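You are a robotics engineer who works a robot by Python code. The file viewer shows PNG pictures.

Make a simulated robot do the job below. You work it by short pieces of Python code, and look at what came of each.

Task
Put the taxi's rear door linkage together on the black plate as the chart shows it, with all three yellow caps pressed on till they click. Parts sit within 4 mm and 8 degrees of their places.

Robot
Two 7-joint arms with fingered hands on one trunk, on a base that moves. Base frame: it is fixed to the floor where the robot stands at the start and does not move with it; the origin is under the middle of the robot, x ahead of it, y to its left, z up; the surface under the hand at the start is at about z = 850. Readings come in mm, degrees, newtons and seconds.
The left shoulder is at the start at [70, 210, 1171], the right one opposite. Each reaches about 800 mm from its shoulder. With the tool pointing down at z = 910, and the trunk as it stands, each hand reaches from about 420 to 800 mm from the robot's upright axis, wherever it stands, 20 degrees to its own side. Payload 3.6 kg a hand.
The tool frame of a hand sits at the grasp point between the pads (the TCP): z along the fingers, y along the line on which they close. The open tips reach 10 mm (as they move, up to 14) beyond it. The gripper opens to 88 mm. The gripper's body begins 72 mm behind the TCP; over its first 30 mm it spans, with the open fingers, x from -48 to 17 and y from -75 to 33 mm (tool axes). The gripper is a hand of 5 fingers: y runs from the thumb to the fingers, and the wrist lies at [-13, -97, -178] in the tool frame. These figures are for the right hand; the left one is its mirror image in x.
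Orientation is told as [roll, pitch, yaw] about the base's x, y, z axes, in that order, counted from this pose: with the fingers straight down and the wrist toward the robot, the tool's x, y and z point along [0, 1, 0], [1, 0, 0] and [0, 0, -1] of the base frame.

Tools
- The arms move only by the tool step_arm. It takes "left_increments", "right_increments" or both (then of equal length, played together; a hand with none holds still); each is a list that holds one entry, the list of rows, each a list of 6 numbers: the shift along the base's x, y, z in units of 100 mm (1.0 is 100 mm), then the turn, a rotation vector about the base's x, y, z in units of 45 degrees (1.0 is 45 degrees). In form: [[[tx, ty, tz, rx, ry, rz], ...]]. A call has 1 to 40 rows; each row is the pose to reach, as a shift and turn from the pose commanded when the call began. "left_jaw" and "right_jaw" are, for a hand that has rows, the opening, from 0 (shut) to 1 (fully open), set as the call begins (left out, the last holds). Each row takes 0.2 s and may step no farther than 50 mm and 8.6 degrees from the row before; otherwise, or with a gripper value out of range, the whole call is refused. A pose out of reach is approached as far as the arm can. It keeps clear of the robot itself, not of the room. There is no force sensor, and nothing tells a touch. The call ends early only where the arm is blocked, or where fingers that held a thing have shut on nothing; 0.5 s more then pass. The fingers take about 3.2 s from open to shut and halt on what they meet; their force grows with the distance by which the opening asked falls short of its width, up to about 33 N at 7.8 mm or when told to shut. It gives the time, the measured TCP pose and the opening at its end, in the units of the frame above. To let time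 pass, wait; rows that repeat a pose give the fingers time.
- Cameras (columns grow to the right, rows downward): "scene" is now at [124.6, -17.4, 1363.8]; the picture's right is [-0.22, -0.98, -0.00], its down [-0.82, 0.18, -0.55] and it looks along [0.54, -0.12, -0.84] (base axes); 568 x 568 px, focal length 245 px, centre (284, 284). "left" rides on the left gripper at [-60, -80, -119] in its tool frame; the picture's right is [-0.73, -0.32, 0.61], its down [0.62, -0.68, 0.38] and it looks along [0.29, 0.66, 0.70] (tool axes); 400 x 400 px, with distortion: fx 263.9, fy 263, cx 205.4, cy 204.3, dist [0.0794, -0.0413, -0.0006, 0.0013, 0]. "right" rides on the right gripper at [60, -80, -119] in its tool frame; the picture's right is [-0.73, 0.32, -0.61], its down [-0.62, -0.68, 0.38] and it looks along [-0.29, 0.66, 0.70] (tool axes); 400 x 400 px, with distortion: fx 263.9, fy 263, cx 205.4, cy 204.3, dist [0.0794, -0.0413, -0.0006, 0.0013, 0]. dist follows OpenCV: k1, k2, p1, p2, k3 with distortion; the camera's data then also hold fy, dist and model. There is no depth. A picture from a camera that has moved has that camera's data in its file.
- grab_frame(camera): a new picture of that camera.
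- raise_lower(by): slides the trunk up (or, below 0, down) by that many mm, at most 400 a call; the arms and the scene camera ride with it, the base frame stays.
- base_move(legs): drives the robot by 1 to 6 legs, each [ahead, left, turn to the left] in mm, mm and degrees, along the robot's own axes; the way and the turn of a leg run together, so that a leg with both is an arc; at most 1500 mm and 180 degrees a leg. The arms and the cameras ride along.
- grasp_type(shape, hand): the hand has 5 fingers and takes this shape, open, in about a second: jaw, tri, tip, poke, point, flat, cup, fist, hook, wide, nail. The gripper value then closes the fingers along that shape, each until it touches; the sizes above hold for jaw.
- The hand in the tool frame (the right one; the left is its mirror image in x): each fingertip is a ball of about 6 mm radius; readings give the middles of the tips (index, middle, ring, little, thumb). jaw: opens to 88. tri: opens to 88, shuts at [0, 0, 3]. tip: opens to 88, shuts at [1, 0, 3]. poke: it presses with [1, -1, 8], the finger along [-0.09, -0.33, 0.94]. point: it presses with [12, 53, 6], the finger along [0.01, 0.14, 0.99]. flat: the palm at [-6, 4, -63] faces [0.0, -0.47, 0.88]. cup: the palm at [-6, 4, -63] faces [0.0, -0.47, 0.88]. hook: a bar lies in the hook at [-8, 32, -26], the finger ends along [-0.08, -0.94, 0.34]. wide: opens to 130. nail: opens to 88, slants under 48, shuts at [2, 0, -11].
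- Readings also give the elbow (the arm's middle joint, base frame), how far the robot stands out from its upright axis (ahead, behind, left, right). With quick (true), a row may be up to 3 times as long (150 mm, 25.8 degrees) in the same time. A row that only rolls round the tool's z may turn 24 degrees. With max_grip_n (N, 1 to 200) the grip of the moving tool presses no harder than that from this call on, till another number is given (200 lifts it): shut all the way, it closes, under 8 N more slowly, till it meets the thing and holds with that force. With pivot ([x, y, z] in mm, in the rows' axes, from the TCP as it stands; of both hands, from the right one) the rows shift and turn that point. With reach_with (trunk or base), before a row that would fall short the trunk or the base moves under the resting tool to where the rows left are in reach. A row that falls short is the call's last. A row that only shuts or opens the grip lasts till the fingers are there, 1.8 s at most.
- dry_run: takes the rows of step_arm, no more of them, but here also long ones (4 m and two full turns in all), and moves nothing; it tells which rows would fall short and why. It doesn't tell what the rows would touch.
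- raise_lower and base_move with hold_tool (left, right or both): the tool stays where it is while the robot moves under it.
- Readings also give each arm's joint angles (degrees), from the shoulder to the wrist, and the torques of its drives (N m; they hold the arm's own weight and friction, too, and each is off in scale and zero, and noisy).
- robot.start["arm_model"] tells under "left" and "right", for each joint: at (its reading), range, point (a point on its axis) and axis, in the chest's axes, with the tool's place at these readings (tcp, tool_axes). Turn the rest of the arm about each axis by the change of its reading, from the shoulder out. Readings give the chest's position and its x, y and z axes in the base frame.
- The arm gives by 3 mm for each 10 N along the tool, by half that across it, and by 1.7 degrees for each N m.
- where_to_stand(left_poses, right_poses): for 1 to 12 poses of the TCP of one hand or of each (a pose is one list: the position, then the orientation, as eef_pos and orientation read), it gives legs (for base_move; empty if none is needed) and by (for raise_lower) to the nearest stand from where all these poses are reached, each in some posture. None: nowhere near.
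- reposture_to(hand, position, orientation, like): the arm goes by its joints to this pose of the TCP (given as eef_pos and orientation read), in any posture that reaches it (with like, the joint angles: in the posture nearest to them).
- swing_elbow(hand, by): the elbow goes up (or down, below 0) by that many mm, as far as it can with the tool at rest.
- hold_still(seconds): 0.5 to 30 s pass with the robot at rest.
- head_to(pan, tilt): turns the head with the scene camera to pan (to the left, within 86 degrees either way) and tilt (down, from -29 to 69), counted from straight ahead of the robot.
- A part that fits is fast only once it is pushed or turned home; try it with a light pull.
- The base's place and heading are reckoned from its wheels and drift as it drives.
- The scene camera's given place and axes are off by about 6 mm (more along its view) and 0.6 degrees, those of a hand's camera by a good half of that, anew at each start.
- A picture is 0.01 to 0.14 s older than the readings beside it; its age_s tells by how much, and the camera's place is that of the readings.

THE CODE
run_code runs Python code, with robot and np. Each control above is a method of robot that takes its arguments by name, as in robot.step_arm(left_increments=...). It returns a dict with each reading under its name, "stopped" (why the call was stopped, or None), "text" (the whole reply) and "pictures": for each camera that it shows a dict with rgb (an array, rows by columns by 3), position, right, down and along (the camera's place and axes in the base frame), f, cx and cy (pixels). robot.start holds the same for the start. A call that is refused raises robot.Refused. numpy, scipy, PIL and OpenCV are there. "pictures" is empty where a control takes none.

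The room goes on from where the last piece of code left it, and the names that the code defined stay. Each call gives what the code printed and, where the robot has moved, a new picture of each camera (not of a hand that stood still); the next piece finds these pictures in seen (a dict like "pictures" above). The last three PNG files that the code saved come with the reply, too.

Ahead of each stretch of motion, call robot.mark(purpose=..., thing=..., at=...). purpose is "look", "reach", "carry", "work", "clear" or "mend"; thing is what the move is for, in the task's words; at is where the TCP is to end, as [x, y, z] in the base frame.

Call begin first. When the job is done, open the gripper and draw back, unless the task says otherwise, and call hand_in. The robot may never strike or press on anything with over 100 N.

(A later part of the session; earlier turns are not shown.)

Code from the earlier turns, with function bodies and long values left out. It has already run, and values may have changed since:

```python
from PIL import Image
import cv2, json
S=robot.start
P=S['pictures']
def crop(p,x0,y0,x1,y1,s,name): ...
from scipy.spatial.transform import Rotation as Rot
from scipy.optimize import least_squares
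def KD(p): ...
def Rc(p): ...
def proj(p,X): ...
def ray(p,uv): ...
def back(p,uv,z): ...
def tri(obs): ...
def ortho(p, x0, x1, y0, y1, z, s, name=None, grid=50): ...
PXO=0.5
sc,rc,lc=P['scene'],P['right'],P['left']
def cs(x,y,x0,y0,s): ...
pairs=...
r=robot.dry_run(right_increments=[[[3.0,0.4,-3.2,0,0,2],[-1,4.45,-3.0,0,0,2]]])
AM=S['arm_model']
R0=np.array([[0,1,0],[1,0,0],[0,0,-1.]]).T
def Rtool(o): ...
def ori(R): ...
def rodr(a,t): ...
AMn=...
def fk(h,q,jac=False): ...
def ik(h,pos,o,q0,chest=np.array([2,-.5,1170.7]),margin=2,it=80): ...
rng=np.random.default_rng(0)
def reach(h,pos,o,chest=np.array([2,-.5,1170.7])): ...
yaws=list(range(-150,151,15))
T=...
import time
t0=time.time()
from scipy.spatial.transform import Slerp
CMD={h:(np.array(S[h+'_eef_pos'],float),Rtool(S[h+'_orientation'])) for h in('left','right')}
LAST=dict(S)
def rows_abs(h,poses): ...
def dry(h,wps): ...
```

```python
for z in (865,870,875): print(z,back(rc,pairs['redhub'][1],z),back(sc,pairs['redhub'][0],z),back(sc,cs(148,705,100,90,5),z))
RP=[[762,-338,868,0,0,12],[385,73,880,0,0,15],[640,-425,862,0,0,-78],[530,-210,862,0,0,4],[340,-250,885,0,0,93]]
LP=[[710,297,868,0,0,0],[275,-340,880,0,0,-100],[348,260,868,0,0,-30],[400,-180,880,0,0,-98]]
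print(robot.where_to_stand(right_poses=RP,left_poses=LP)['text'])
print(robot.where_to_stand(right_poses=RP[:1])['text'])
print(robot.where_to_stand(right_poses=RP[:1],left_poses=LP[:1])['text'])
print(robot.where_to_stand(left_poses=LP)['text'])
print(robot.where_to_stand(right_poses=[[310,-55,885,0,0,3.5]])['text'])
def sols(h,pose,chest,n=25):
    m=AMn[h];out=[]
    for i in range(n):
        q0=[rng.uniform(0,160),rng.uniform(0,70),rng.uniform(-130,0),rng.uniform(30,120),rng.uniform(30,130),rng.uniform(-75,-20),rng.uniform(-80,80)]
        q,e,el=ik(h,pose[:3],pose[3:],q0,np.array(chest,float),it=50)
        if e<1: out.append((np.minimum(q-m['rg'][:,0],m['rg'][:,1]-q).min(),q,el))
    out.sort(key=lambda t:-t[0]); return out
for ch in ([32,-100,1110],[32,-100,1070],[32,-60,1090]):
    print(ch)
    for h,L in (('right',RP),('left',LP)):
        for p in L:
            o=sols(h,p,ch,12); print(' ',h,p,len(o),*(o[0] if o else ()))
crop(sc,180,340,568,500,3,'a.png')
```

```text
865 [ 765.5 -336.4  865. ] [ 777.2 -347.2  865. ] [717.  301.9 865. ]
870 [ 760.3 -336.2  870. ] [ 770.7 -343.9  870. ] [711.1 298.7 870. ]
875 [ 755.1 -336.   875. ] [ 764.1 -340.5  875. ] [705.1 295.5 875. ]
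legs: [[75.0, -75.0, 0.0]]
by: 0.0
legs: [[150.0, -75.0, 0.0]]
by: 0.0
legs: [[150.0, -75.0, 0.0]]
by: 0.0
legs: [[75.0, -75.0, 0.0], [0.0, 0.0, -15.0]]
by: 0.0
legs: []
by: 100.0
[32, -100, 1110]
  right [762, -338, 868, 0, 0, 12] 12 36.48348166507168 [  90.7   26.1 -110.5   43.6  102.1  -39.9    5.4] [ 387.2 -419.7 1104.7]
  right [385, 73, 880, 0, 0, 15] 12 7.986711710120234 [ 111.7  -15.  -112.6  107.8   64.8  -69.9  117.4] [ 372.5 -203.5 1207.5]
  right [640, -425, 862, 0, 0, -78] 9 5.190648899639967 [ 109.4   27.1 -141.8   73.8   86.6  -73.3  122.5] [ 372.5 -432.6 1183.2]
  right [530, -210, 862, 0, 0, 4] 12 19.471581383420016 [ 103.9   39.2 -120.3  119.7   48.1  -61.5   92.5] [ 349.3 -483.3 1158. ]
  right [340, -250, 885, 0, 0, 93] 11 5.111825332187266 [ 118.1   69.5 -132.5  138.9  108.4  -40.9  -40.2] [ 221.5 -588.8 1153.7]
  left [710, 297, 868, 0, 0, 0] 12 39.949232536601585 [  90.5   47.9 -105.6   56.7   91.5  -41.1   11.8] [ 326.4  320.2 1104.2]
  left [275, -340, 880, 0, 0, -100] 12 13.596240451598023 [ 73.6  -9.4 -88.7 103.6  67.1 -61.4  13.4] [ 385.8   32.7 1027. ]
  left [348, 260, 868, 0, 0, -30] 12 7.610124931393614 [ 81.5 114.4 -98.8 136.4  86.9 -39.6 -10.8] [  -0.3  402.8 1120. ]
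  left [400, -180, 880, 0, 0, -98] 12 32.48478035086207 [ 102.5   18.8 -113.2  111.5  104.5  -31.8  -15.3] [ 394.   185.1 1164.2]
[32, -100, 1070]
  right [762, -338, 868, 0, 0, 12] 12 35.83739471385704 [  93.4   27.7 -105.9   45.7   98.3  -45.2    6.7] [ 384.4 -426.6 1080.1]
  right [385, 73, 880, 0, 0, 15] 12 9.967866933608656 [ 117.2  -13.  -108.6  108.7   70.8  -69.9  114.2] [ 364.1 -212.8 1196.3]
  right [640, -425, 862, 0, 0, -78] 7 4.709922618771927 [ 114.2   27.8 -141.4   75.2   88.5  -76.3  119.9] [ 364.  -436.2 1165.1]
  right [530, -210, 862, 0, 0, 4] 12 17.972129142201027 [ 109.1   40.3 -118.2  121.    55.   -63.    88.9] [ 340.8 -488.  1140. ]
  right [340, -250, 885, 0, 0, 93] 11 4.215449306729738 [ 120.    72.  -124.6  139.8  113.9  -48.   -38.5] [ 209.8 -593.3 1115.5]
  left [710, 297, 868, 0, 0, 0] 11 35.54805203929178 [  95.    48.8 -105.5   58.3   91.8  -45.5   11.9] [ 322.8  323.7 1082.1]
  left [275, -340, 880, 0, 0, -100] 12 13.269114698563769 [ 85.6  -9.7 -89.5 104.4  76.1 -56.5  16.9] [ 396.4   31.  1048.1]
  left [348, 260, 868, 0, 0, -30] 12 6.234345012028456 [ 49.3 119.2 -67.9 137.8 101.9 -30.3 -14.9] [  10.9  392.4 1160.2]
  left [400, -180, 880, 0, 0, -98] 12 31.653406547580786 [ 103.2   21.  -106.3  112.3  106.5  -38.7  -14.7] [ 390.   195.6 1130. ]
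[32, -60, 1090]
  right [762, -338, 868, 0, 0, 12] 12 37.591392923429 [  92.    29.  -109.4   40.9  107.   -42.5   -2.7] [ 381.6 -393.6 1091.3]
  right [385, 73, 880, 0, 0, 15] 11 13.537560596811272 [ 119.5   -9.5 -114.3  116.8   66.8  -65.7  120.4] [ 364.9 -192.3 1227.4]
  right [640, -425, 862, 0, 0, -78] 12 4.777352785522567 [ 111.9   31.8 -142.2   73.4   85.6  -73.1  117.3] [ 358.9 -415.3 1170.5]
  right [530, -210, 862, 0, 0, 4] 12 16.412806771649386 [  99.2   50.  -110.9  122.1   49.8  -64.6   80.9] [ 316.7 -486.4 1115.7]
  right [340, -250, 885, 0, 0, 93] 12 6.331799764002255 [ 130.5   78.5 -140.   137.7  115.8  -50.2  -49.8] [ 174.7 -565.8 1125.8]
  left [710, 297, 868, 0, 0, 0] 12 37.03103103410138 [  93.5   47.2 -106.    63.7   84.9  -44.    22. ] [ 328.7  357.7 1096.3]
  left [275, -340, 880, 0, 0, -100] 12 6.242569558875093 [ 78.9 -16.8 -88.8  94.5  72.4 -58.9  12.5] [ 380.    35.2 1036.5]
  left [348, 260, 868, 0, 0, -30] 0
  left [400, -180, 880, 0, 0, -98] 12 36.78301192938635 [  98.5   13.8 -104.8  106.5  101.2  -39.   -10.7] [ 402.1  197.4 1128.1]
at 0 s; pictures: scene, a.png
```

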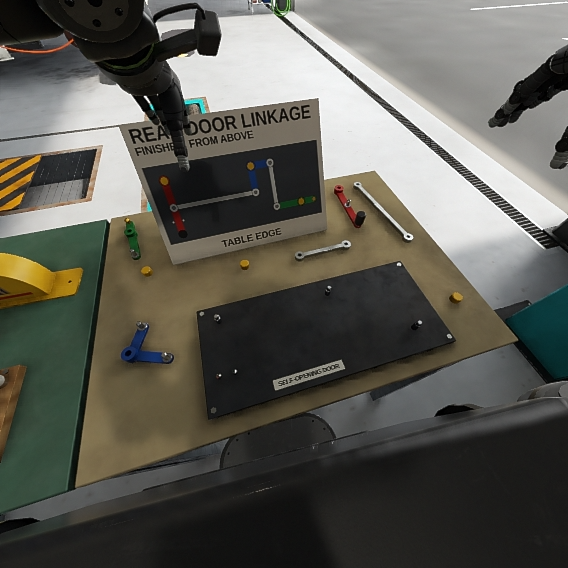

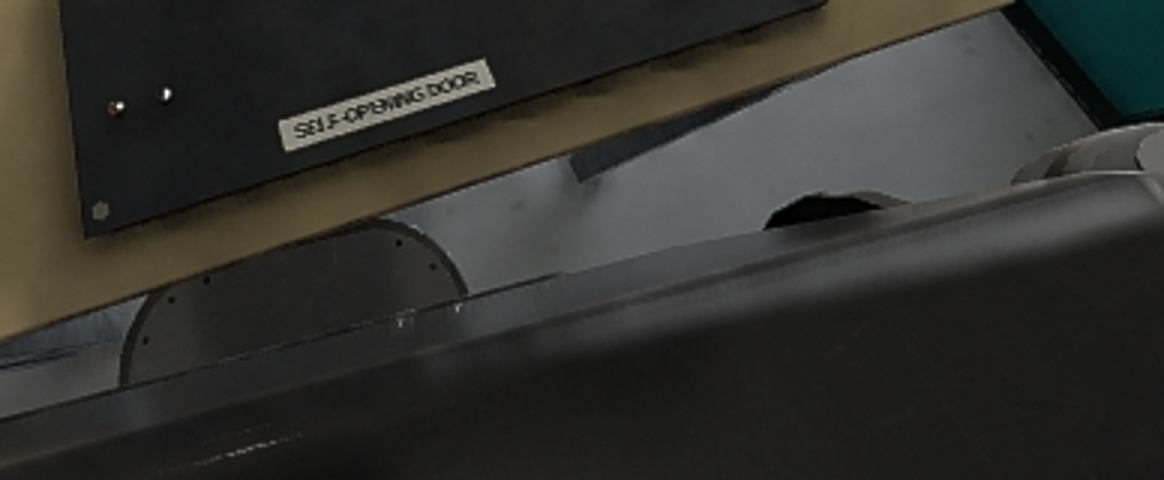

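```python
src=np.float32([cs(210,391,100,90,5),cs(1083,250,100,90,5),cs(1109,611,100,90,5),cs(357,775,100,90,5)])-.5
W,H=530*2,225*2
Hm=cv2.getPerspectiveTransform(src,np.float32([[0,0],[W,0],[W,H],[0,H]])+40)
Image.fromarray(cv2.warpPerspective(sc['rgb'],Hm,(W+80,H+80),flags=cv2.INTER_CUBIC)).save('a.png')
FR={'s0':sc,'r0':rc,'l0':lc}
def upd(r):
    for k,v in r.items():
        if k not in('pictures','text'): LAST[k]=v
    if r.get('stopped'): print('STOPPED',r['stopped'])
    return r
def snap(cam,name,n=4):
    ps=[]
    for i in range(n):
        r=robot.grab_frame(camera=cam); ps.append(r['pictures'][cam])
    p=dict(ps[-1]); p['rgb']=np.mean([q['rgb'] for q in ps],0).round().astype(np.uint8); p['cam']=cam
    for h in('left','right'):
        p[h+'_pos']=np.array(LAST[h+'_eef_pos']); p[h+'_ori']=np.array(LAST[h+'_orientation'])
    FR[name]=p; return p
robot.mark(purpose='reach',thing='red lever',at=[762,-338,868])
r=upd(robot.base_move(legs=[[35,-90,0]])); print(r['text'])
snap('scene','s1');snap('right','r1');snap('left','l1')
r=upd(robot.raise_lower(by=-60)); print(r['text'])
snap('scene','s2');snap('right','r2');snap('left','l2')
```

```text
time_s: 1.6
left_eef_pos: [560.1, -47.4, 1155.4]
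left_orientation: [0.3, 0.2, -0.1]
left_gripper_width: 88.0
left_shape: jaw
left_fingertips: [[-4.2, 49.7, 1.5], [9.1, 49.8, 3.5], [22.6, 50.0, -0.3], [35.3, 48.3, -15.9], [0.8, -50.2, 0.9]]
left_joint angles: [121.3, 27.9, -97.9, 102.7, 82.7, -80.9, 75.7]
left_joint torques: [14.22, 0.96, 5.72, -2.29, -0.6, 0.0, 0.0]
left_elbow: [349.9, 238.8, 1317.5]
right_eef_pos: [415.9, -467.7, 1190.7]
right_orientation: [0.3, 0.3, 0.0]
right_gripper_width: 87.5
right_shape: jaw
right_fingertips: [[5.1, 49.0, 1.9], [-8.6, 49.5, 3.3], [-23.9, 49.8, -0.5], [-36.4, 48.8, -15.5], [-0.3, -49.9, 0.9]]
right_joint angles: [35.0, 119.3, -9.7, 122.0, 110.7, -65.6, 25.4]
right_joint torques: [3.52, 11.66, 7.46, -1.6, -0.06, 0.3, 0.11]
right_elbow: [46.5, -573.4, 1307.0]
trunk travel left (down, up): [-706.0, 234.0]
robot x, y, heading: [36.6, -85.7, -0.3]
stands out: [588.0, 267.0, 386.0, 560.0]
chest position: [39.1, -92.4, 1170.1]
chest axes: [[1.0, -0.0016, -0.0028], [0.0016, 1.0, 0.0032], [0.0028, -0.0032, 1.0]]
head pan, tilt: [-12.5, 56.5]
time_s: 2.9
left_eef_pos: [558.8, -44.8, 1095.5]
left_orientation: [0.1, -0.1, 0.0]
left_gripper_width: 88.0
left_shape: jaw
left_fingertips: [[-4.2, 49.7, 1.5], [9.1, 49.8, 3.5], [22.6, 50.0, -0.3], [35.3, 48.3, -15.9], [0.8, -50.2, 0.9]]
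left_joint angles: [121.3, 27.9, -97.9, 102.6, 82.6, -80.9, 75.7]
left_joint torques: [12.74, 0.13, 5.34, -2.17, -0.63, 0.2, 0.04]
left_elbow: [352.9, 237.8, 1257.2]
right_eef_pos: [413.3, -466.6, 1132.4]
right_orientation: [0.2, 0.2, 0.0]
right_gripper_width: 87.5
right_shape: jaw
right_fingertips: [[5.1, 49.0, 1.9], [-8.6, 49.5, 3.3], [-23.9, 49.8, -0.5], [-36.4, 48.8, -15.5], [-0.3, -49.9, 0.9]]
right_joint angles: [35.1, 119.3, -9.6, 122.0, 110.7, -65.7, 25.4]
right_joint torques: [3.45, 10.29, 6.58, -1.7, -0.19, 0.44, 0.1]
right_elbow: [45.5, -565.5, 1247.4]
trunk travel left (down, up): [-646.0, 294.0]
robot x, y, heading: [36.6, -85.6, -0.3]
stands out: [587.0, 267.0, 389.0, 557.0]
chest position: [37.7, -89.8, 1110.2]
chest axes: [[1.0, -0.0014, -0.0019], [0.0014, 1.0, 0.001], [0.0019, -0.001, 1.0]]
head pan, tilt: [-12.5, 56.5]
at 3 s; pictures: scene, right, left, a.png
```

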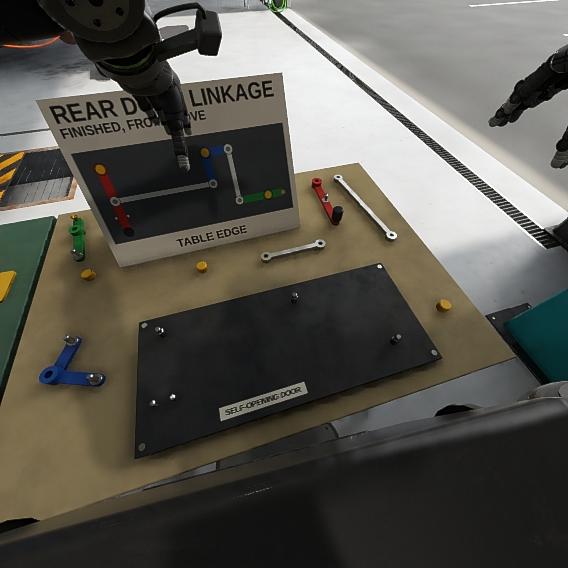

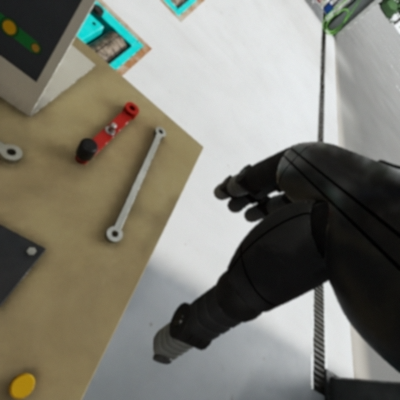

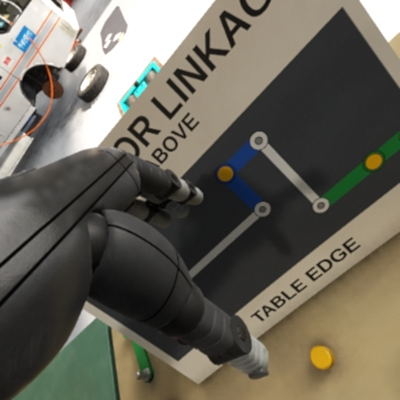

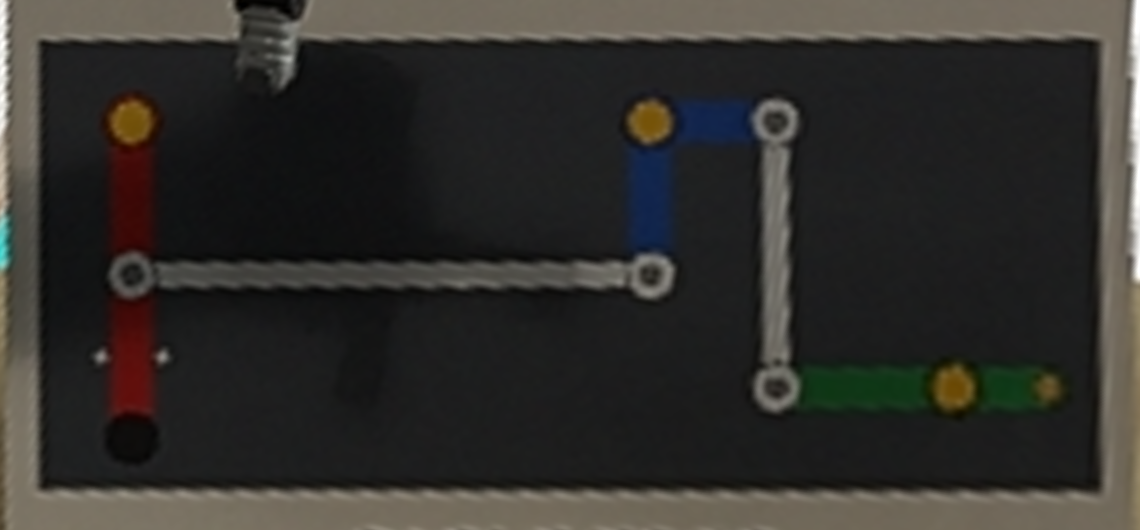

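```python
def sync(h): CMD[h]=(np.array(LAST[h+'_eef_pos'],float),Rtool(LAST[h+'_orientation']))
sync('left');sync('right')
ch=np.array(LAST['chest position'])
q0=np.array(LAST['right_joint angles'])
for tgt in ([560,-420,1020,0,0,12],[620,-390,1000,0,0,12]):
    o=sols('right',tgt,ch,20)
    for s_ in o[:3]: print(s_)
    q1=o[0][1]
    for t in np.linspace(0,1,6):
        p,R,pts,_=fk('right',q0+t*(q1-q0)); print('  ',p+ch,ori(R),pts[3]+ch)
dry('right',[([620,-390,1000],[0,0,12]),([762,-338,930],[0,0,12]),([762,-338,868],[0,0,12])])
ortho(FR['s2'],150,850,-520,380,865,1.5,'a.png')
ortho(FR['r2'],450,850,-520,-200,865,3,'b.png')
```

```text
(np.float64(18.500418898590752), array([ 118.2,   73.4, -107.5,  106.9,   86.4,  -62.5,   23.5]), array([ 209.9, -584.9, 1157.4]))
(np.float64(18.24065841036682), array([ 117.4,   73.5, -106.6,  106.9,   86.2,  -62.8,   23.5]), array([ 210.2, -585. , 1156.2]))
(np.float64(16.74223611058828), array([ 112.4,   73.9, -100.6,  106.9,   85.2,  -64.3,   23.4]), array([ 211.6, -585.5, 1149.2]))
   [ 412.  -464.1 1135.2] [ 0.  -0.1  0.1] [  44.7 -568.6 1246.7]
   [ 427.1 -493.7 1101.8] [ 8.8 -2.2 -2.9] [  48.5 -591.7 1188. ]
   [ 456.8 -490.4 1064.2] [14.4 -2.4 -1.6] [  78.2 -604.2 1142.3]
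   [ 494.  -464.3 1035.4] [15.1 -2.   2.8] [ 123.7 -606.3 1120.2]
   [ 529.8 -433.8 1020.2] [10.2 -1.2  8.1] [ 172.  -599.3 1125.9]
   [ 560. -420. 1020.] [-0. -0. 12.] [ 209.9 -584.9 1157.4]
(np.float64(20.825491528541065), array([105.1,  62.2, -98.3,  95.6,  83. , -60.2,  24.5]), array([ 269. , -556.8, 1151.1]))
(np.float64(20.732738195639513), array([ 125.3,   58. , -126.3,   95.6,   92.6,  -48.8,   25. ]), array([ 263.9, -546.6, 1202.6]))
(np.float64(20.345486715682533), array([104.2,  62.3, -97. ,  95.5,  82.7, -60.7,  24.4]), array([ 269.4, -556.9, 1149. ]))
   [ 412.  -464.1 1135.2] [ 0.  -0.1  0.1] [  44.7 -568.6 1246.7]
   [ 440.6 -495.2 1100.1] [10.2 -2.5 -3.2] [  60.6 -594.8 1183.8]
   [ 483.1 -491.2 1057.3] [16.5 -2.5 -2.3] [ 102.  -606.  1135.7]
   [ 532.1 -459.3 1021.8] [17.2 -1.6  1.8] [ 159.3 -602.3 1112.4]
   [ 578.6 -418.1 1001.3] [11.7 -0.7  7.3] [ 219.2 -585.1 1118.2]
   [ 619.8 -389.8  999.9] [-0. -0. 12.] [ 269.  -556.8 1151.1]
right hand would fall short: row 2, 3 (row 2: joint 1, 2 at its end (1 is at the shoulder); short by 41.0 mm and 0.0 degrees; another posture of the arm reaches the last pose; with reach_with the robot looks for a place from which the rows are in reach)
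at 3 s; pictures: scene, a.png, b.png
```

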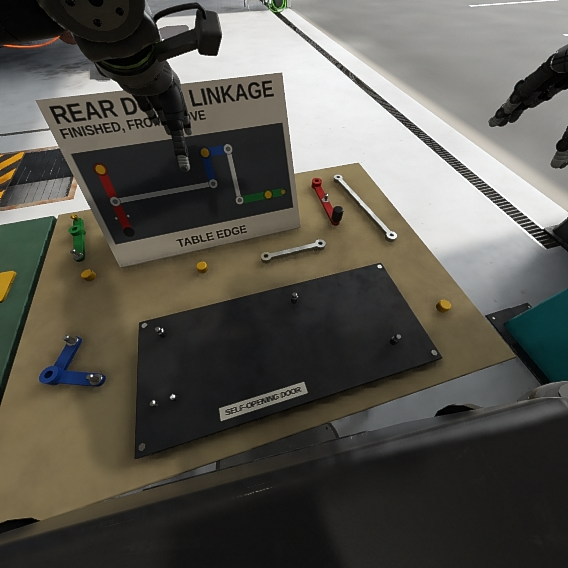

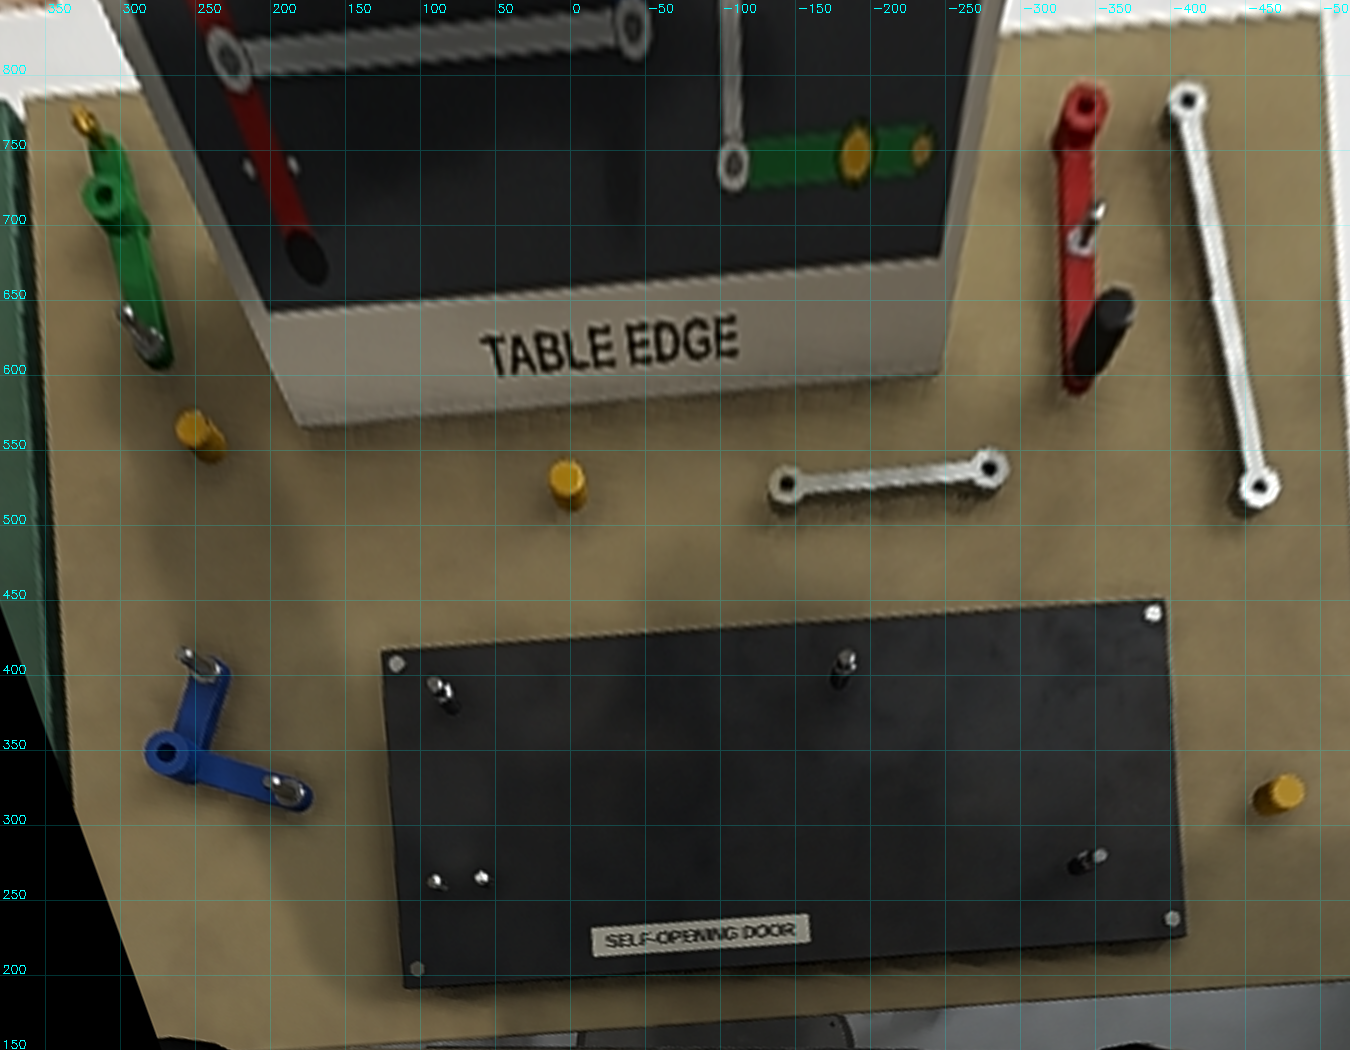

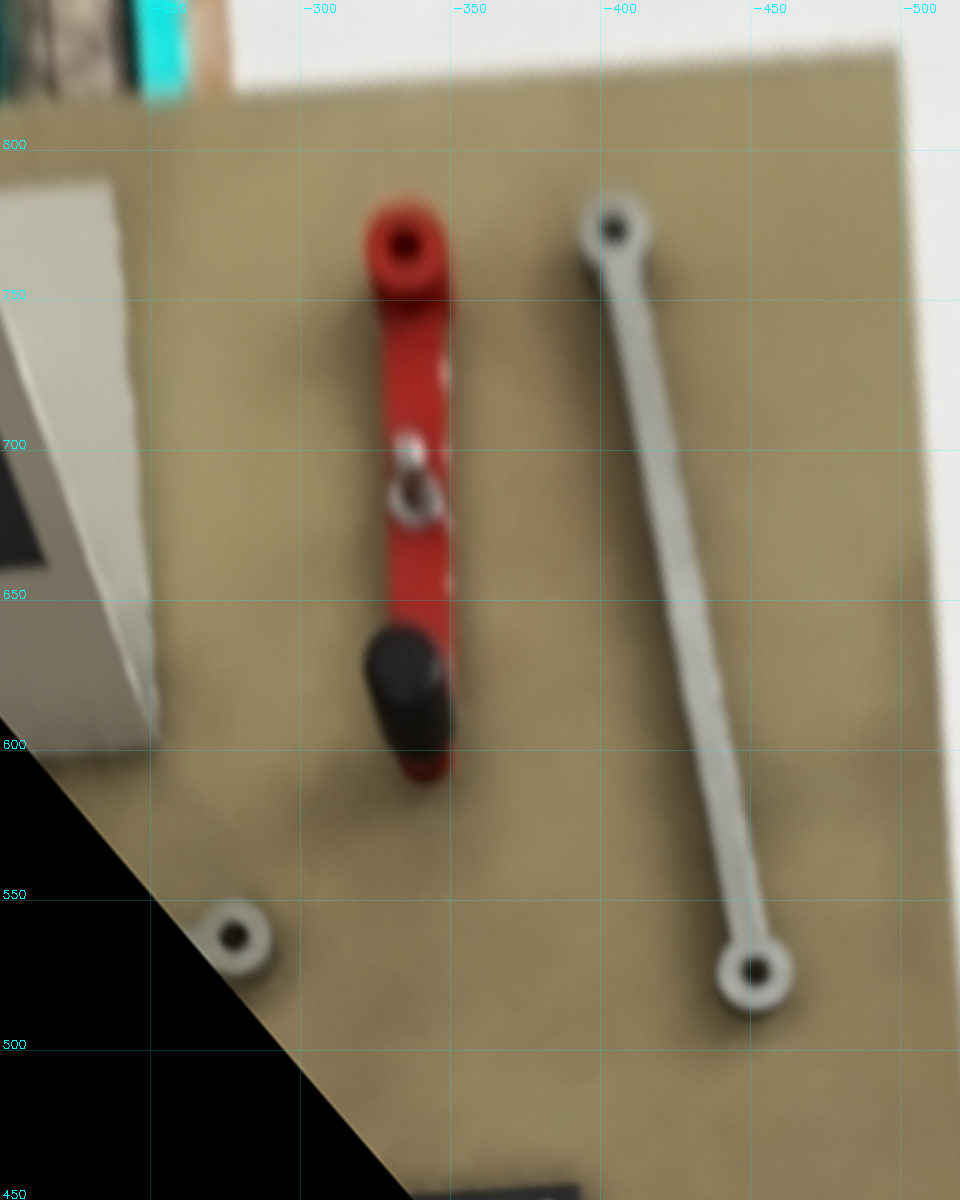

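```python
robot.mark(purpose='reach',thing='red lever',at=[762,-338,872])
r=upd(robot.reposture_to(hand='right',position=[620,-385,990],orientation=[0,0,12],like=[110,61,-108,95.6,86,-56,24.5]))
CMD['right']=(np.array([620,-385,990.]),Rtool([0,0,12]))
r=upd(robot.grasp_type(shape='tri',hand='right')); print(r['text'])
snap('right','r3');snap('scene','s3')
crop(FR['r3'],0,0,400,400,3,'a.png')
```

```text
time_s: 7.0
left_eef_pos: [558.6, -45.3, 1095.0]
left_orientation: [0.1, -0.1, 0.0]
left_gripper_width: 88.0
left_shape: jaw
left_fingertips: [[-4.2, 49.7, 1.5], [9.1, 49.8, 3.5], [22.6, 50.0, -0.3], [35.3, 48.3, -15.9], [0.8, -50.2, 0.9]]
left_joint angles: [121.4, 27.9, -98.0, 102.8, 82.7, -80.9, 75.9]
left_joint torques: [12.96, 0.16, 5.19, -2.92, -0.5, 0.13, 0.01]
left_elbow: [352.9, 237.8, 1257.2]
right_eef_pos: [619.4, -386.1, 990.6]
right_orientation: [0.1, 0.1, 11.8]
right_gripper_width: 86.4
right_shape: tri
right_fingertips: [[6.3, 49.7, 2.4], [-7.3, 50.0, 3.1], [-21.2, -6.6, -43.0], [-31.4, -6.9, -46.2], [-0.3, -49.9, 0.9]]
right_joint angles: [109.6, 61.8, -105.2, 97.1, 83.8, -57.1, 26.7]
right_joint torques: [12.97, -4.08, 8.89, -0.44, -0.12, 0.35, 0.06]
right_elbow: [264.8, -554.5, 1158.0]
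trunk travel left (down, up): [-646.0, 294.0]
robot x, y, heading: [36.6, -85.6, -0.3]
stands out: [650.0, 267.0, 389.0, 538.0]
chest position: [38.7, -89.6, 1109.6]
chest axes: [[1.0, -0.0014, -0.003], [0.0014, 1.0, 0.0009], [0.003, -0.0009, 1.0]]
head pan, tilt: [-12.5, 56.5]
at 7 s; pictures: scene, right, a.png
```

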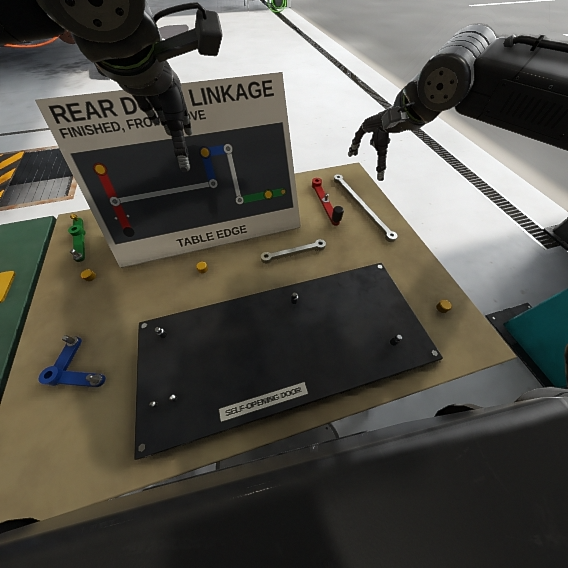

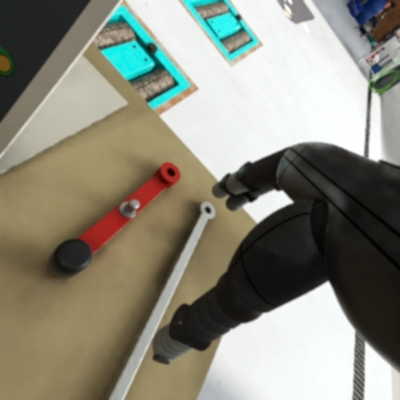

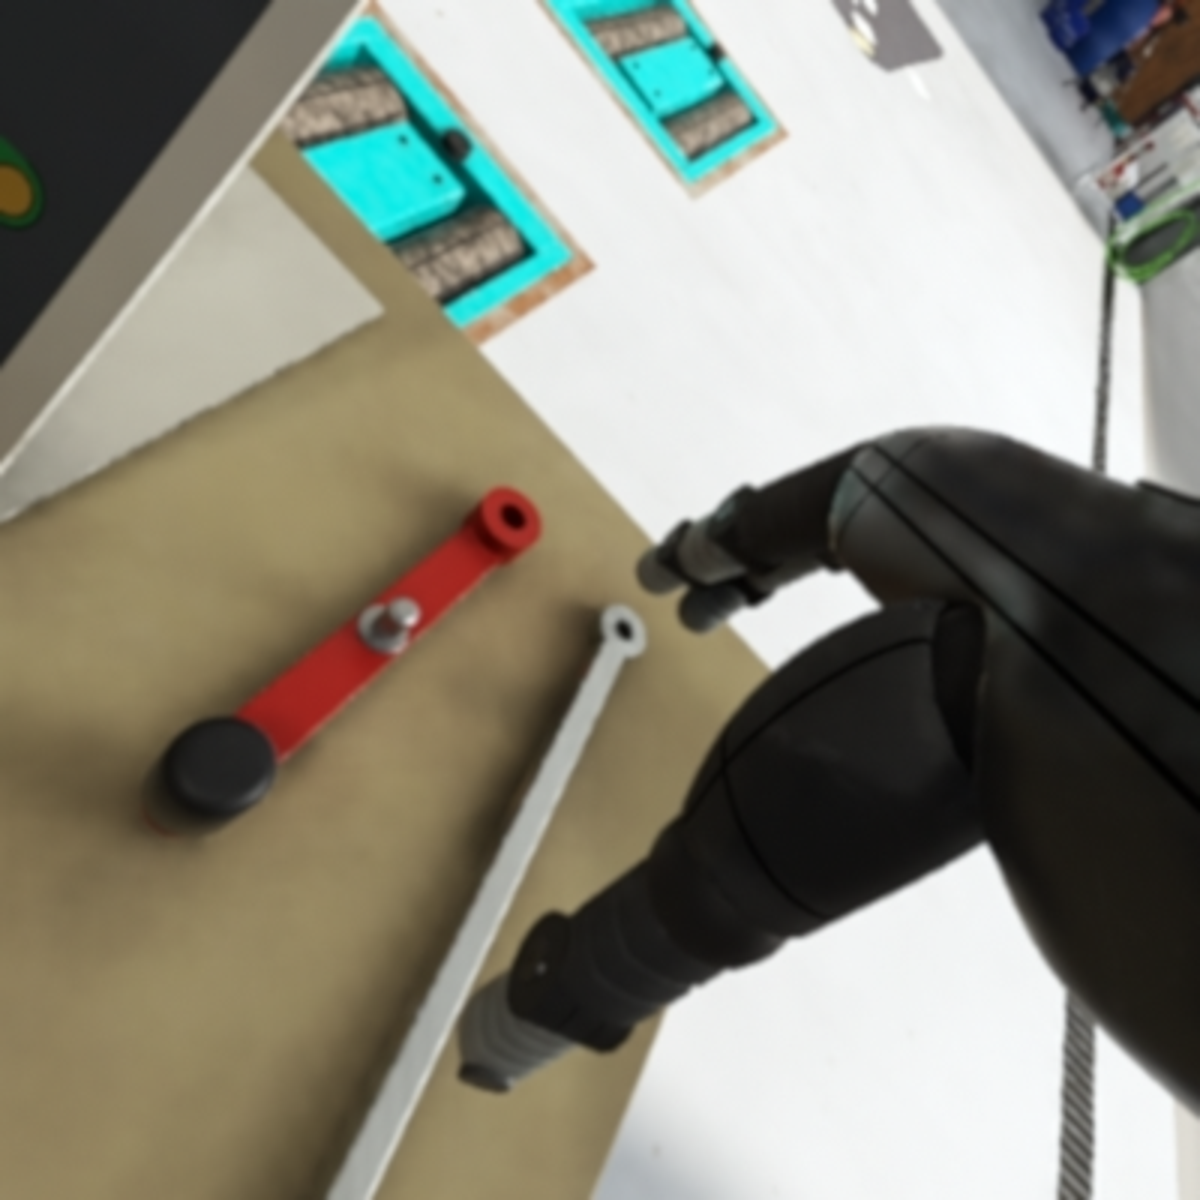

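```python
from scipy.ndimage import gaussian_filter1d
def path(h,wps,v=35,w=7.5,n=None,rnd=12):
    p0,Rr=CMD[h]
    ps=[p0]+[np.array(p,float) for p,o in wps]
    Rs=Rot.from_matrix([Rr]+[(Rtool(o) if np.ndim(o)==1 else o) for p,o in wps])
    d=[max(np.linalg.norm(ps[i+1]-ps[i])/v,np.degrees((Rs[i+1]*Rs[i].inv()).magnitude())/w,1e-3) for i in range(len(wps))]
    s=np.r_[0,np.cumsum(d)]; L=s[-1]
    N=n or int(min(40,max(1,np.ceil(L*1.0+ (2 if L>1.5 else 0.5)))))
    u=np.arange(1,N+1)/N
    a=min(0.5,2.0/N) if N>2 else 1e-6
    vm=1/(1-a); f=np.where(u<a,vm*u*u/(2*a),np.where(u>1-a,1-vm*(1-u)**2/(2*a),vm*(u-a/2)))
    ss=np.clip(f*L,0,L); ss[-1]=L
    fine=np.linspace(0,L,801); PP=np.stack([np.interp(fine,s,np.array(ps)[:,k]) for k in range(3)],1)
    if len(wps)>1 and rnd:
        sg=rnd/v/L*800; m=min(800,int(4*sg)+1)
        ext=np.vstack([2*PP[0]-PP[m:0:-1],PP,2*PP[-1]-PP[-2:-m-2:-1]]); PP=gaussian_filter1d(ext,sg,axis=0)[m:m+801]
    Pq=np.stack([np.interp(ss,fine,PP[:,k]) for k in range(3)],1); Pq[-1]=ps[-1]
    Rq=Slerp(s,Rs)(ss).as_matrix()
    return list(zip(Pq,Rq))
def st(h):
    print(h,'pos',LAST[h+'_eef_pos'],'ori',LAST[h+'_orientation'],'w',LAST[h+'_gripper_width'],'| cmd',CMD[h][0],ori(CMD[h][1]),'t',LAST['time_s'])
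def go(left=None,right=None,v=35,w=7.5,lj=None,rj=None,n=None,rnd=12,check=True,**kw):
    W={h:x for h,x in(('left',left),('right',right)) if x}
    N=n or max(len(path(h,x,v,w)) for h,x in W.items())
    PS={h:path(h,x,v,w,N,rnd) for h,x in W.items()}
    a={h+'_increments':[rows_abs(h,ps)] for h,ps in PS.items()}
    if check:
        t=robot.dry_run(**a)['text']
        if 'fall short' in t: print('NOT MOVED:',t); raise RuntimeError('short')
    if lj is not None:a['left_jaw']=lj/88
    if rj is not None:a['right_jaw']=rj/88
    r=upd(robot.step_arm(**a,**kw))
    for h,ps in PS.items(): CMD[h]=ps[-1]; st(h)
    return r
print(tri([(FR['r3'],np.array([512,516])/3),(FR['r0'],pairs['redhub'][1]),(FR['r2'],proj(FR['r2'],[850-245/3,-200-405/3,865]))]))
print(tri([(FR['r3'],np.array([624,629])/3),(FR['r0'],pairs['longF'][1]),(FR['r2'],proj(FR['r2'],[850-229/3,-200-614/3,865]))]))
robot.mark(purpose='reach',thing='red lever',at=[757,-335,872])
r=go(right=[([750,-338,930],[0,0,12])],rj=52,left=[([440,130,1040],[0,0,-25]),([348,255,985],[0,0,-45])])
snap('right','r4');snap('scene','s4');snap('left','l4')
crop(FR['r4'],0,0,400,400,3,'a.png');crop(FR['l4'],0,0,400,400,3,'b.png')
print(r['text'])
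```

```text
(array([ 754.9, -336.4,  875.3]), [array([ 0.8, -0.5]), array([0.2, 0.1]), array([-0.7,  0.2])])
(array([ 768.5, -404.2,  867.6]), [array([ 0.9, -0.2]), array([ 0.1, -0.2]), array([-0.7,  0.4])])
left pos [346.5, 253.7, 984.4] ori [0.0, 0.1, -45.0] w 88.0 | cmd [348. 255. 985.] [  0.   0. -45.] t 11.0
right pos [750.0, -338.1, 931.3] ori [0.0, -0.1, 12.0] w 53.4 | cmd [ 750. -338.  930.] [ 0.  0. 12.] t 11.0
time_s: 11.0
left_eef_pos: [346.5, 253.7, 984.4]
left_orientation: [0.0, 0.1, -45.0]
left_gripper_width: 88.0
left_shape: jaw
left_fingertips: [[-4.2, 49.7, 1.5], [9.1, 49.8, 3.5], [22.6, 50.0, -0.3], [35.3, 48.3, -15.9], [0.8, -50.2, 0.9]]
left_joint angles: [118.7, 113.2, -98.8, 135.6, 107.7, -75.5, -20.1]
left_joint torques: [1.61, -5.02, 4.65, -0.65, 0.16, 0.42, 0.03]
left_elbow: [25.4, 414.0, 1059.4]
right_eef_pos: [750.0, -338.1, 931.3]
right_orientation: [0.0, -0.1, 12.0]
right_gripper_width: 53.4
right_shape: tri
right_fingertips: [[7.1, 32.3, 3.6], [-6.9, 32.2, 2.7], [-21.1, -5.9, -46.2], [-29.6, -5.9, -51.0], [-0.4, -33.0, 3.0]]
right_joint angles: [95.4, 34.6, -101.6, 56.7, 91.1, -48.8, 12.3]
right_joint torques: [17.7, -0.32, 7.34, -0.55, -0.02, 0.36, 0.04]
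right_elbow: [372.8, -451.2, 1128.8]
left joints allow a turn about the tool's z of: [30.0, -20.0]
right joints allow a turn about the tool's z of: [80.0, -30.0]
trunk travel left (down, up): [-646.0, 294.0]
robot x, y, heading: [36.6, -85.6, -0.3]
stands out: [774.0, 267.0, 568.0, 427.0]
chest position: [38.2, -87.3, 1110.2]
chest axes: [[1.0, -0.0014, -0.0022], [0.0014, 1.0, -0.0006], [0.0022, 0.0006, 1.0]]
head pan, tilt: [-12.5, 56.5]
at 11 s; pictures: scene, right, left, a.png, b.png
```

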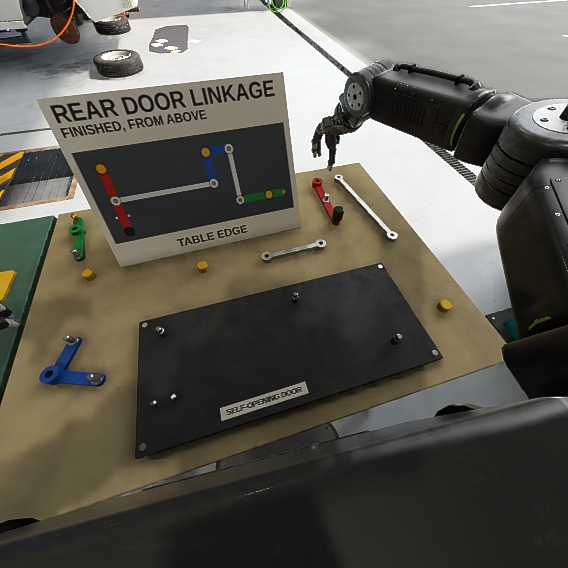

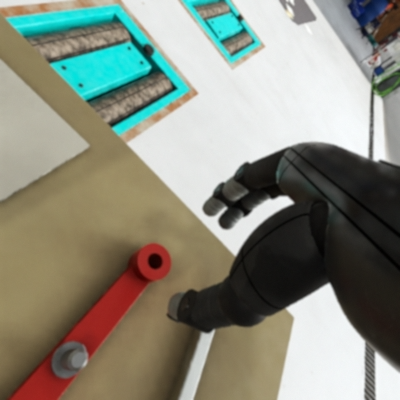

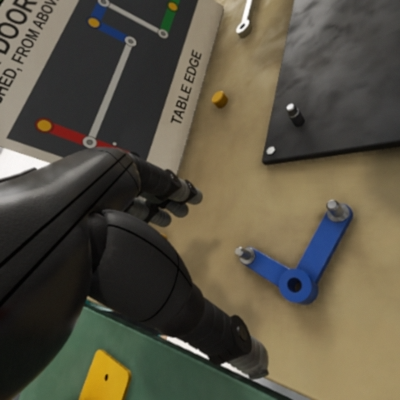

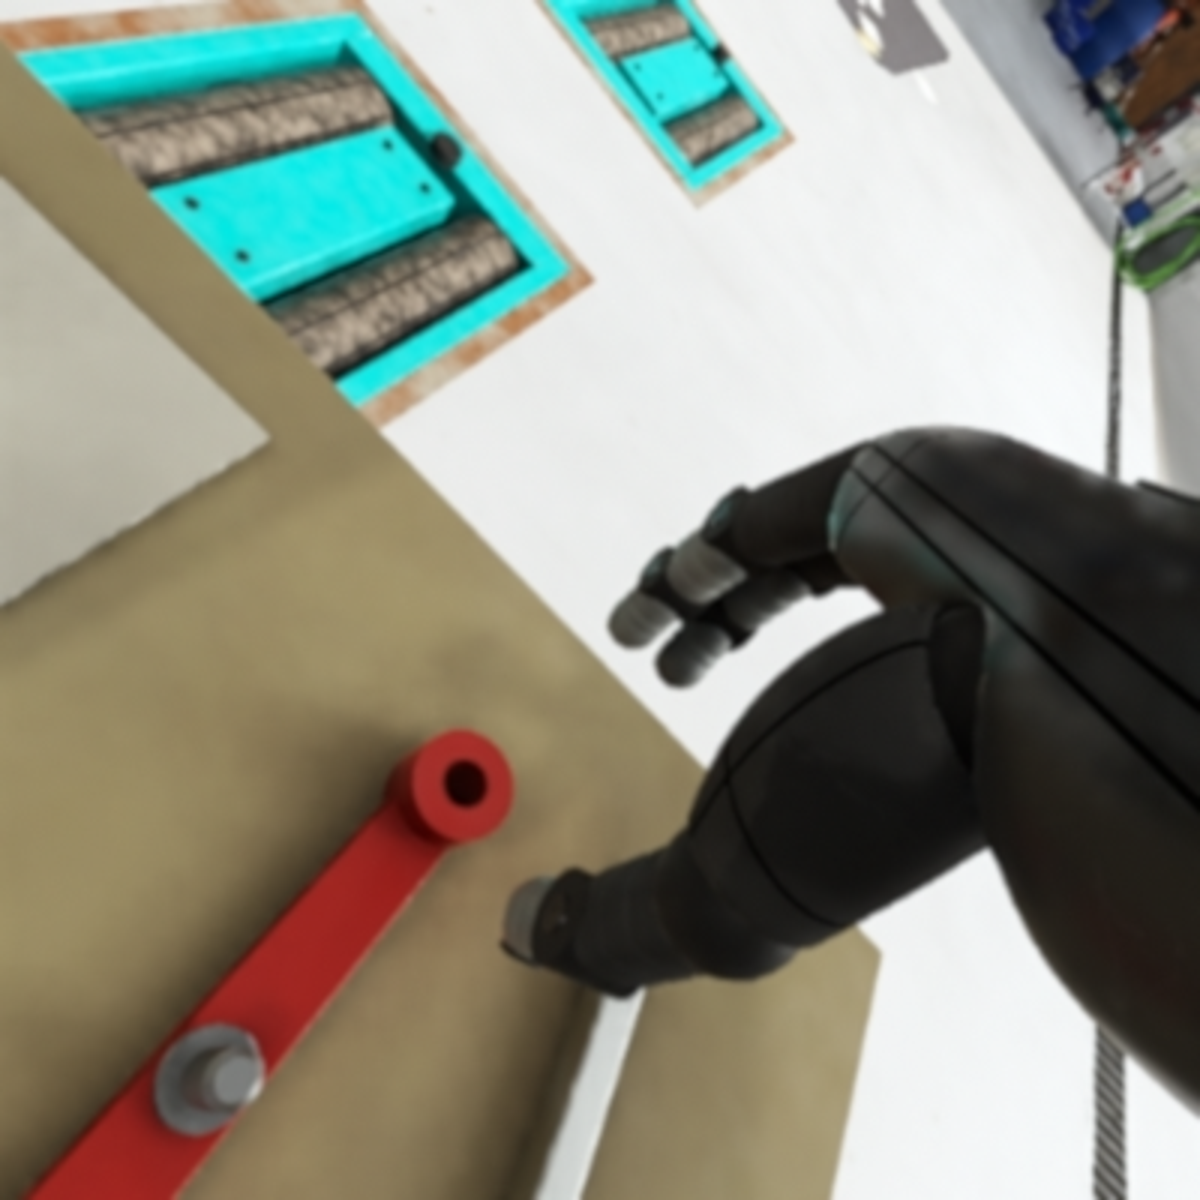

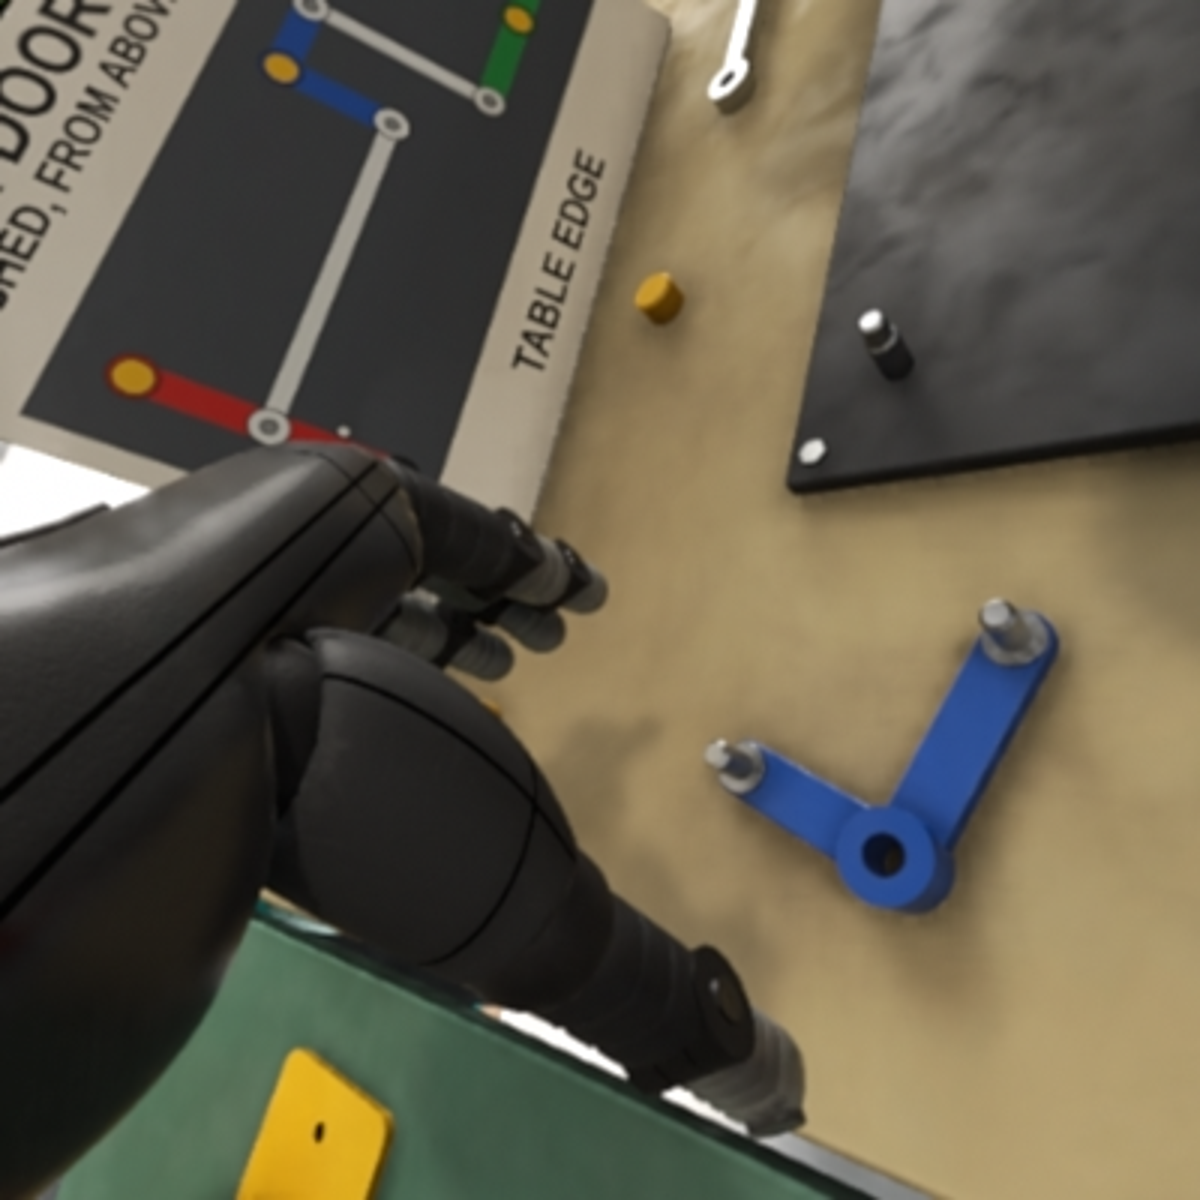

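```python
from scipy.ndimage import map_coordinates
for k in('s0','r0','l0'):
    FR[k]['cam']={'s':'scene','r':'right','l':'left'}[k[0]]
    for h in('left','right'): FR[k][h+'_pos']=np.array(S[h+'_eef_pos']);FR[k][h+'_ori']=np.array(S[h+'_orientation'])
STAND={k:(0 if k in('s0','r0','l0') else 1) for k in FR}
CUR=1
CAL={c:np.zeros(7) for c in('scene','left','right')}   # t(3) mm in camera axes, r(3) deg, df %
ST={0:np.zeros(3),1:np.zeros(3)}
def cam(name,CAL=None,ST_=None,fd=None):
    CAL=CAL or globals()['CAL']; ST_=ST_ or ST
    p=dict(FR[name]); c=CAL[p['cam']]; R=Rc(p)
    pos=p['position']+c[:3]@R; R=Rot.from_rotvec(np.radians(c[3:6])).as_matrix()@R
    s=ST_[STAND.get(name,CUR)]
    if np.any(s):
        Z=rodr([0,0,1],np.radians(s[2])); pos=Z@pos+np.r_[s[:2],0]; R=R@Z.T
    if fd is not None:
        pos=pos+fd[:3]; R=Rot.from_rotvec(np.radians(fd[3:6])).as_matrix()@R
    p['position']=pos;p['right'],p['down'],p['along']=R
    p['fy']=p.get('fy',p['f'])*(1+c[6]/100); p['f']=p['f']*(1+c[6]/100)
    return p
def chanimg(p,ch):
    im=p['rgb'].astype(float)
    return im@np.array(ch,float)
G=[1/3,1/3,1/3]
def samp(p,img,X):
    uv=proj(p,X); return map_coordinates(img,[uv[...,1]-PXO,uv[...,0]-PXO],order=3,mode='nearest',prefilter=True)
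def circ(p,X,r,pol,ch=G,search=6,band=None,ang=None,fixr=False,Rp=np.eye(3)):
    # pol +1: brighter outside; -1: brighter inside; 0: any
    img=chanimg(p,ch); X=np.array(X,float)
    th=np.radians(np.arange(0,360,7.5) if ang is None else ang); U=np.c_[np.cos(th),np.sin(th),0*th]@Rp.T
    mm=np.linalg.norm(X-p['position'])/p['f']; band=band or max(1.5,1.2*mm)
    f=(lambda g:g*pol) if pol else np.abs
    if search:
        g=np.arange(-search,search+.01,.5); DX,DY=np.meshgrid(g,g); C=X+np.c_[DX.ravel(),DY.ravel(),0*DX.ravel()]@Rp.T
        d=max(.7,.8*mm); sc_=f(samp(p,img,C[:,None]+U*(r+d))-samp(p,img,C[:,None]+U*(r-d))); sc_=(np.sign(sc_)*np.abs(sc_)**.6).mean(1); X=C[sc_.argmax()]
    rr=r
    for it in range(3):
        t=np.linspace(-band,band,41); I=samp(p,img,X+U[:,None]*(rr+t)[None,:,None]); gI=f(np.gradient(gaussian_filter1d(I,2,axis=1,mode='nearest'),axis=1))
        mx=gI.max(1); wgt=np.clip(gI-.6*mx[:,None],0,None)+1e-9; e=rr+(wgt*t).sum(1)/wgt.sum(1)
        w=np.clip(mx/max(np.median(mx),1e-6),0,1)
        E=np.c_[np.cos(th),np.sin(th)]*e[:,None]
        s_=least_squares(lambda v:w*(np.linalg.norm(E-v[:2],axis=1)-(r if fixr else v[2])),[0,0,rr],loss='soft_l1',f_scale=.2*mm)
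        X=X+np.r_[s_.x[:2],0]@Rp.T; rr=r if fixr else s_.x[2]
    return X,rr,np.sqrt(np.mean(s_.fun**2))
def tile(p,X,rs=(),half=16,size=200,label='',extra=()):
    uv=proj(p,X); s=size/(2*half)
    M=np.array([[s,0,size/2-.5-s*(uv[0]-PXO)],[0,s,size/2-.5-s*(uv[1]-PXO)]]); im=cv2.warpAffine(p['rgb'],M,(size,size),flags=cv2.INTER_CUBIC)
    th=np.linspace(0,2*np.pi,37)[:-1]
    for C,r in [(X,r) for r in rs]+list(extra):
        q=(proj(p,np.array(C)+r*np.c_[np.cos(th),np.sin(th),0*th])-uv)*s+size/2-.5
        for a in q: cv2.circle(im,tuple(int(round(v*16)) for v in a),10,(0,255,255),-1,cv2.LINE_AA,4)
    cv2.putText(im,label,(2,12),0,.42,(255,0,255),1); return im
def sheet(ts,name,nc=7):
    ts=list(ts)
    while len(ts)%nc and len(ts)>nc: ts.append(ts[0]*0)
    Image.fromarray(np.vstack([np.hstack(ts[i:i+nc]) for i in range(0,len(ts),nc)])).save(name)
def o2(px,py,z): return back(FR['s2'],proj(FR['s2'],[850-py/1.5,380-px/1.5,865]),z)
PT={'sFL':o2(397,664,866),'sFR':o2(1153,613,866),'sNL':o2(417,969,866),'sNR':o2(1172,918,866),'shL':o2(787,484,868),'shR':o2(989,468,868),'lgN':o2(1259,486,868),'lgF':np.array([768.5,-404,867]),
'rhub':np.array([755,-336.4,875]),'bhub':o2(166,752,876),'ghub':o2(103,194,876)}
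SPEC={k:(4.7,-1,G) for k in('sFL','sFR','sNL','sNR')}
SPEC.update({k:(4.7,1,G) for k in('shL','shR','lgN','lgF')}); SPEC.update({'rhub':(5.7,1,[1,0,0]),'bhub':(5.7,1,[0,0,1]),'ghub':(5.7,1,[0,1,0])})
OBS={}
def meas(fr,keys,search=7):
    p=cam(fr);ts=[]
    for k in keys:
        r,pol,ch=SPEC[k]; X,rr,e=circ(p,PT[k],r,pol,ch,search=search)
        OBS[fr,k]=proj(p,X); ts.append(tile(p,X,[rr],half=max(8,3*r*p['f']/np.linalg.norm(X-p['position'])),size=150,label='%s %s %.1f'%(fr,k,rr)))
    return ts
ts=[]
for f in('s0','s1','s2','s4'): ts+=meas(f,list(PT),9)
sheet(ts,'a.png',11)
ts=meas('r0',['sFR','shR','lgN','lgF','rhub'])+meas('r1',['sFR','shR','lgN','lgF','rhub'])+meas('r2',['sFR','shR','lgN','lgF','rhub'])+meas('r3',['lgF','rhub'])+meas('r4',['rhub'])+meas('l4',['sFL','shL','bhub'],14)
sheet(ts,'b.png',7)
```

```text
at 11 s; pictures: a.png, b.png
```

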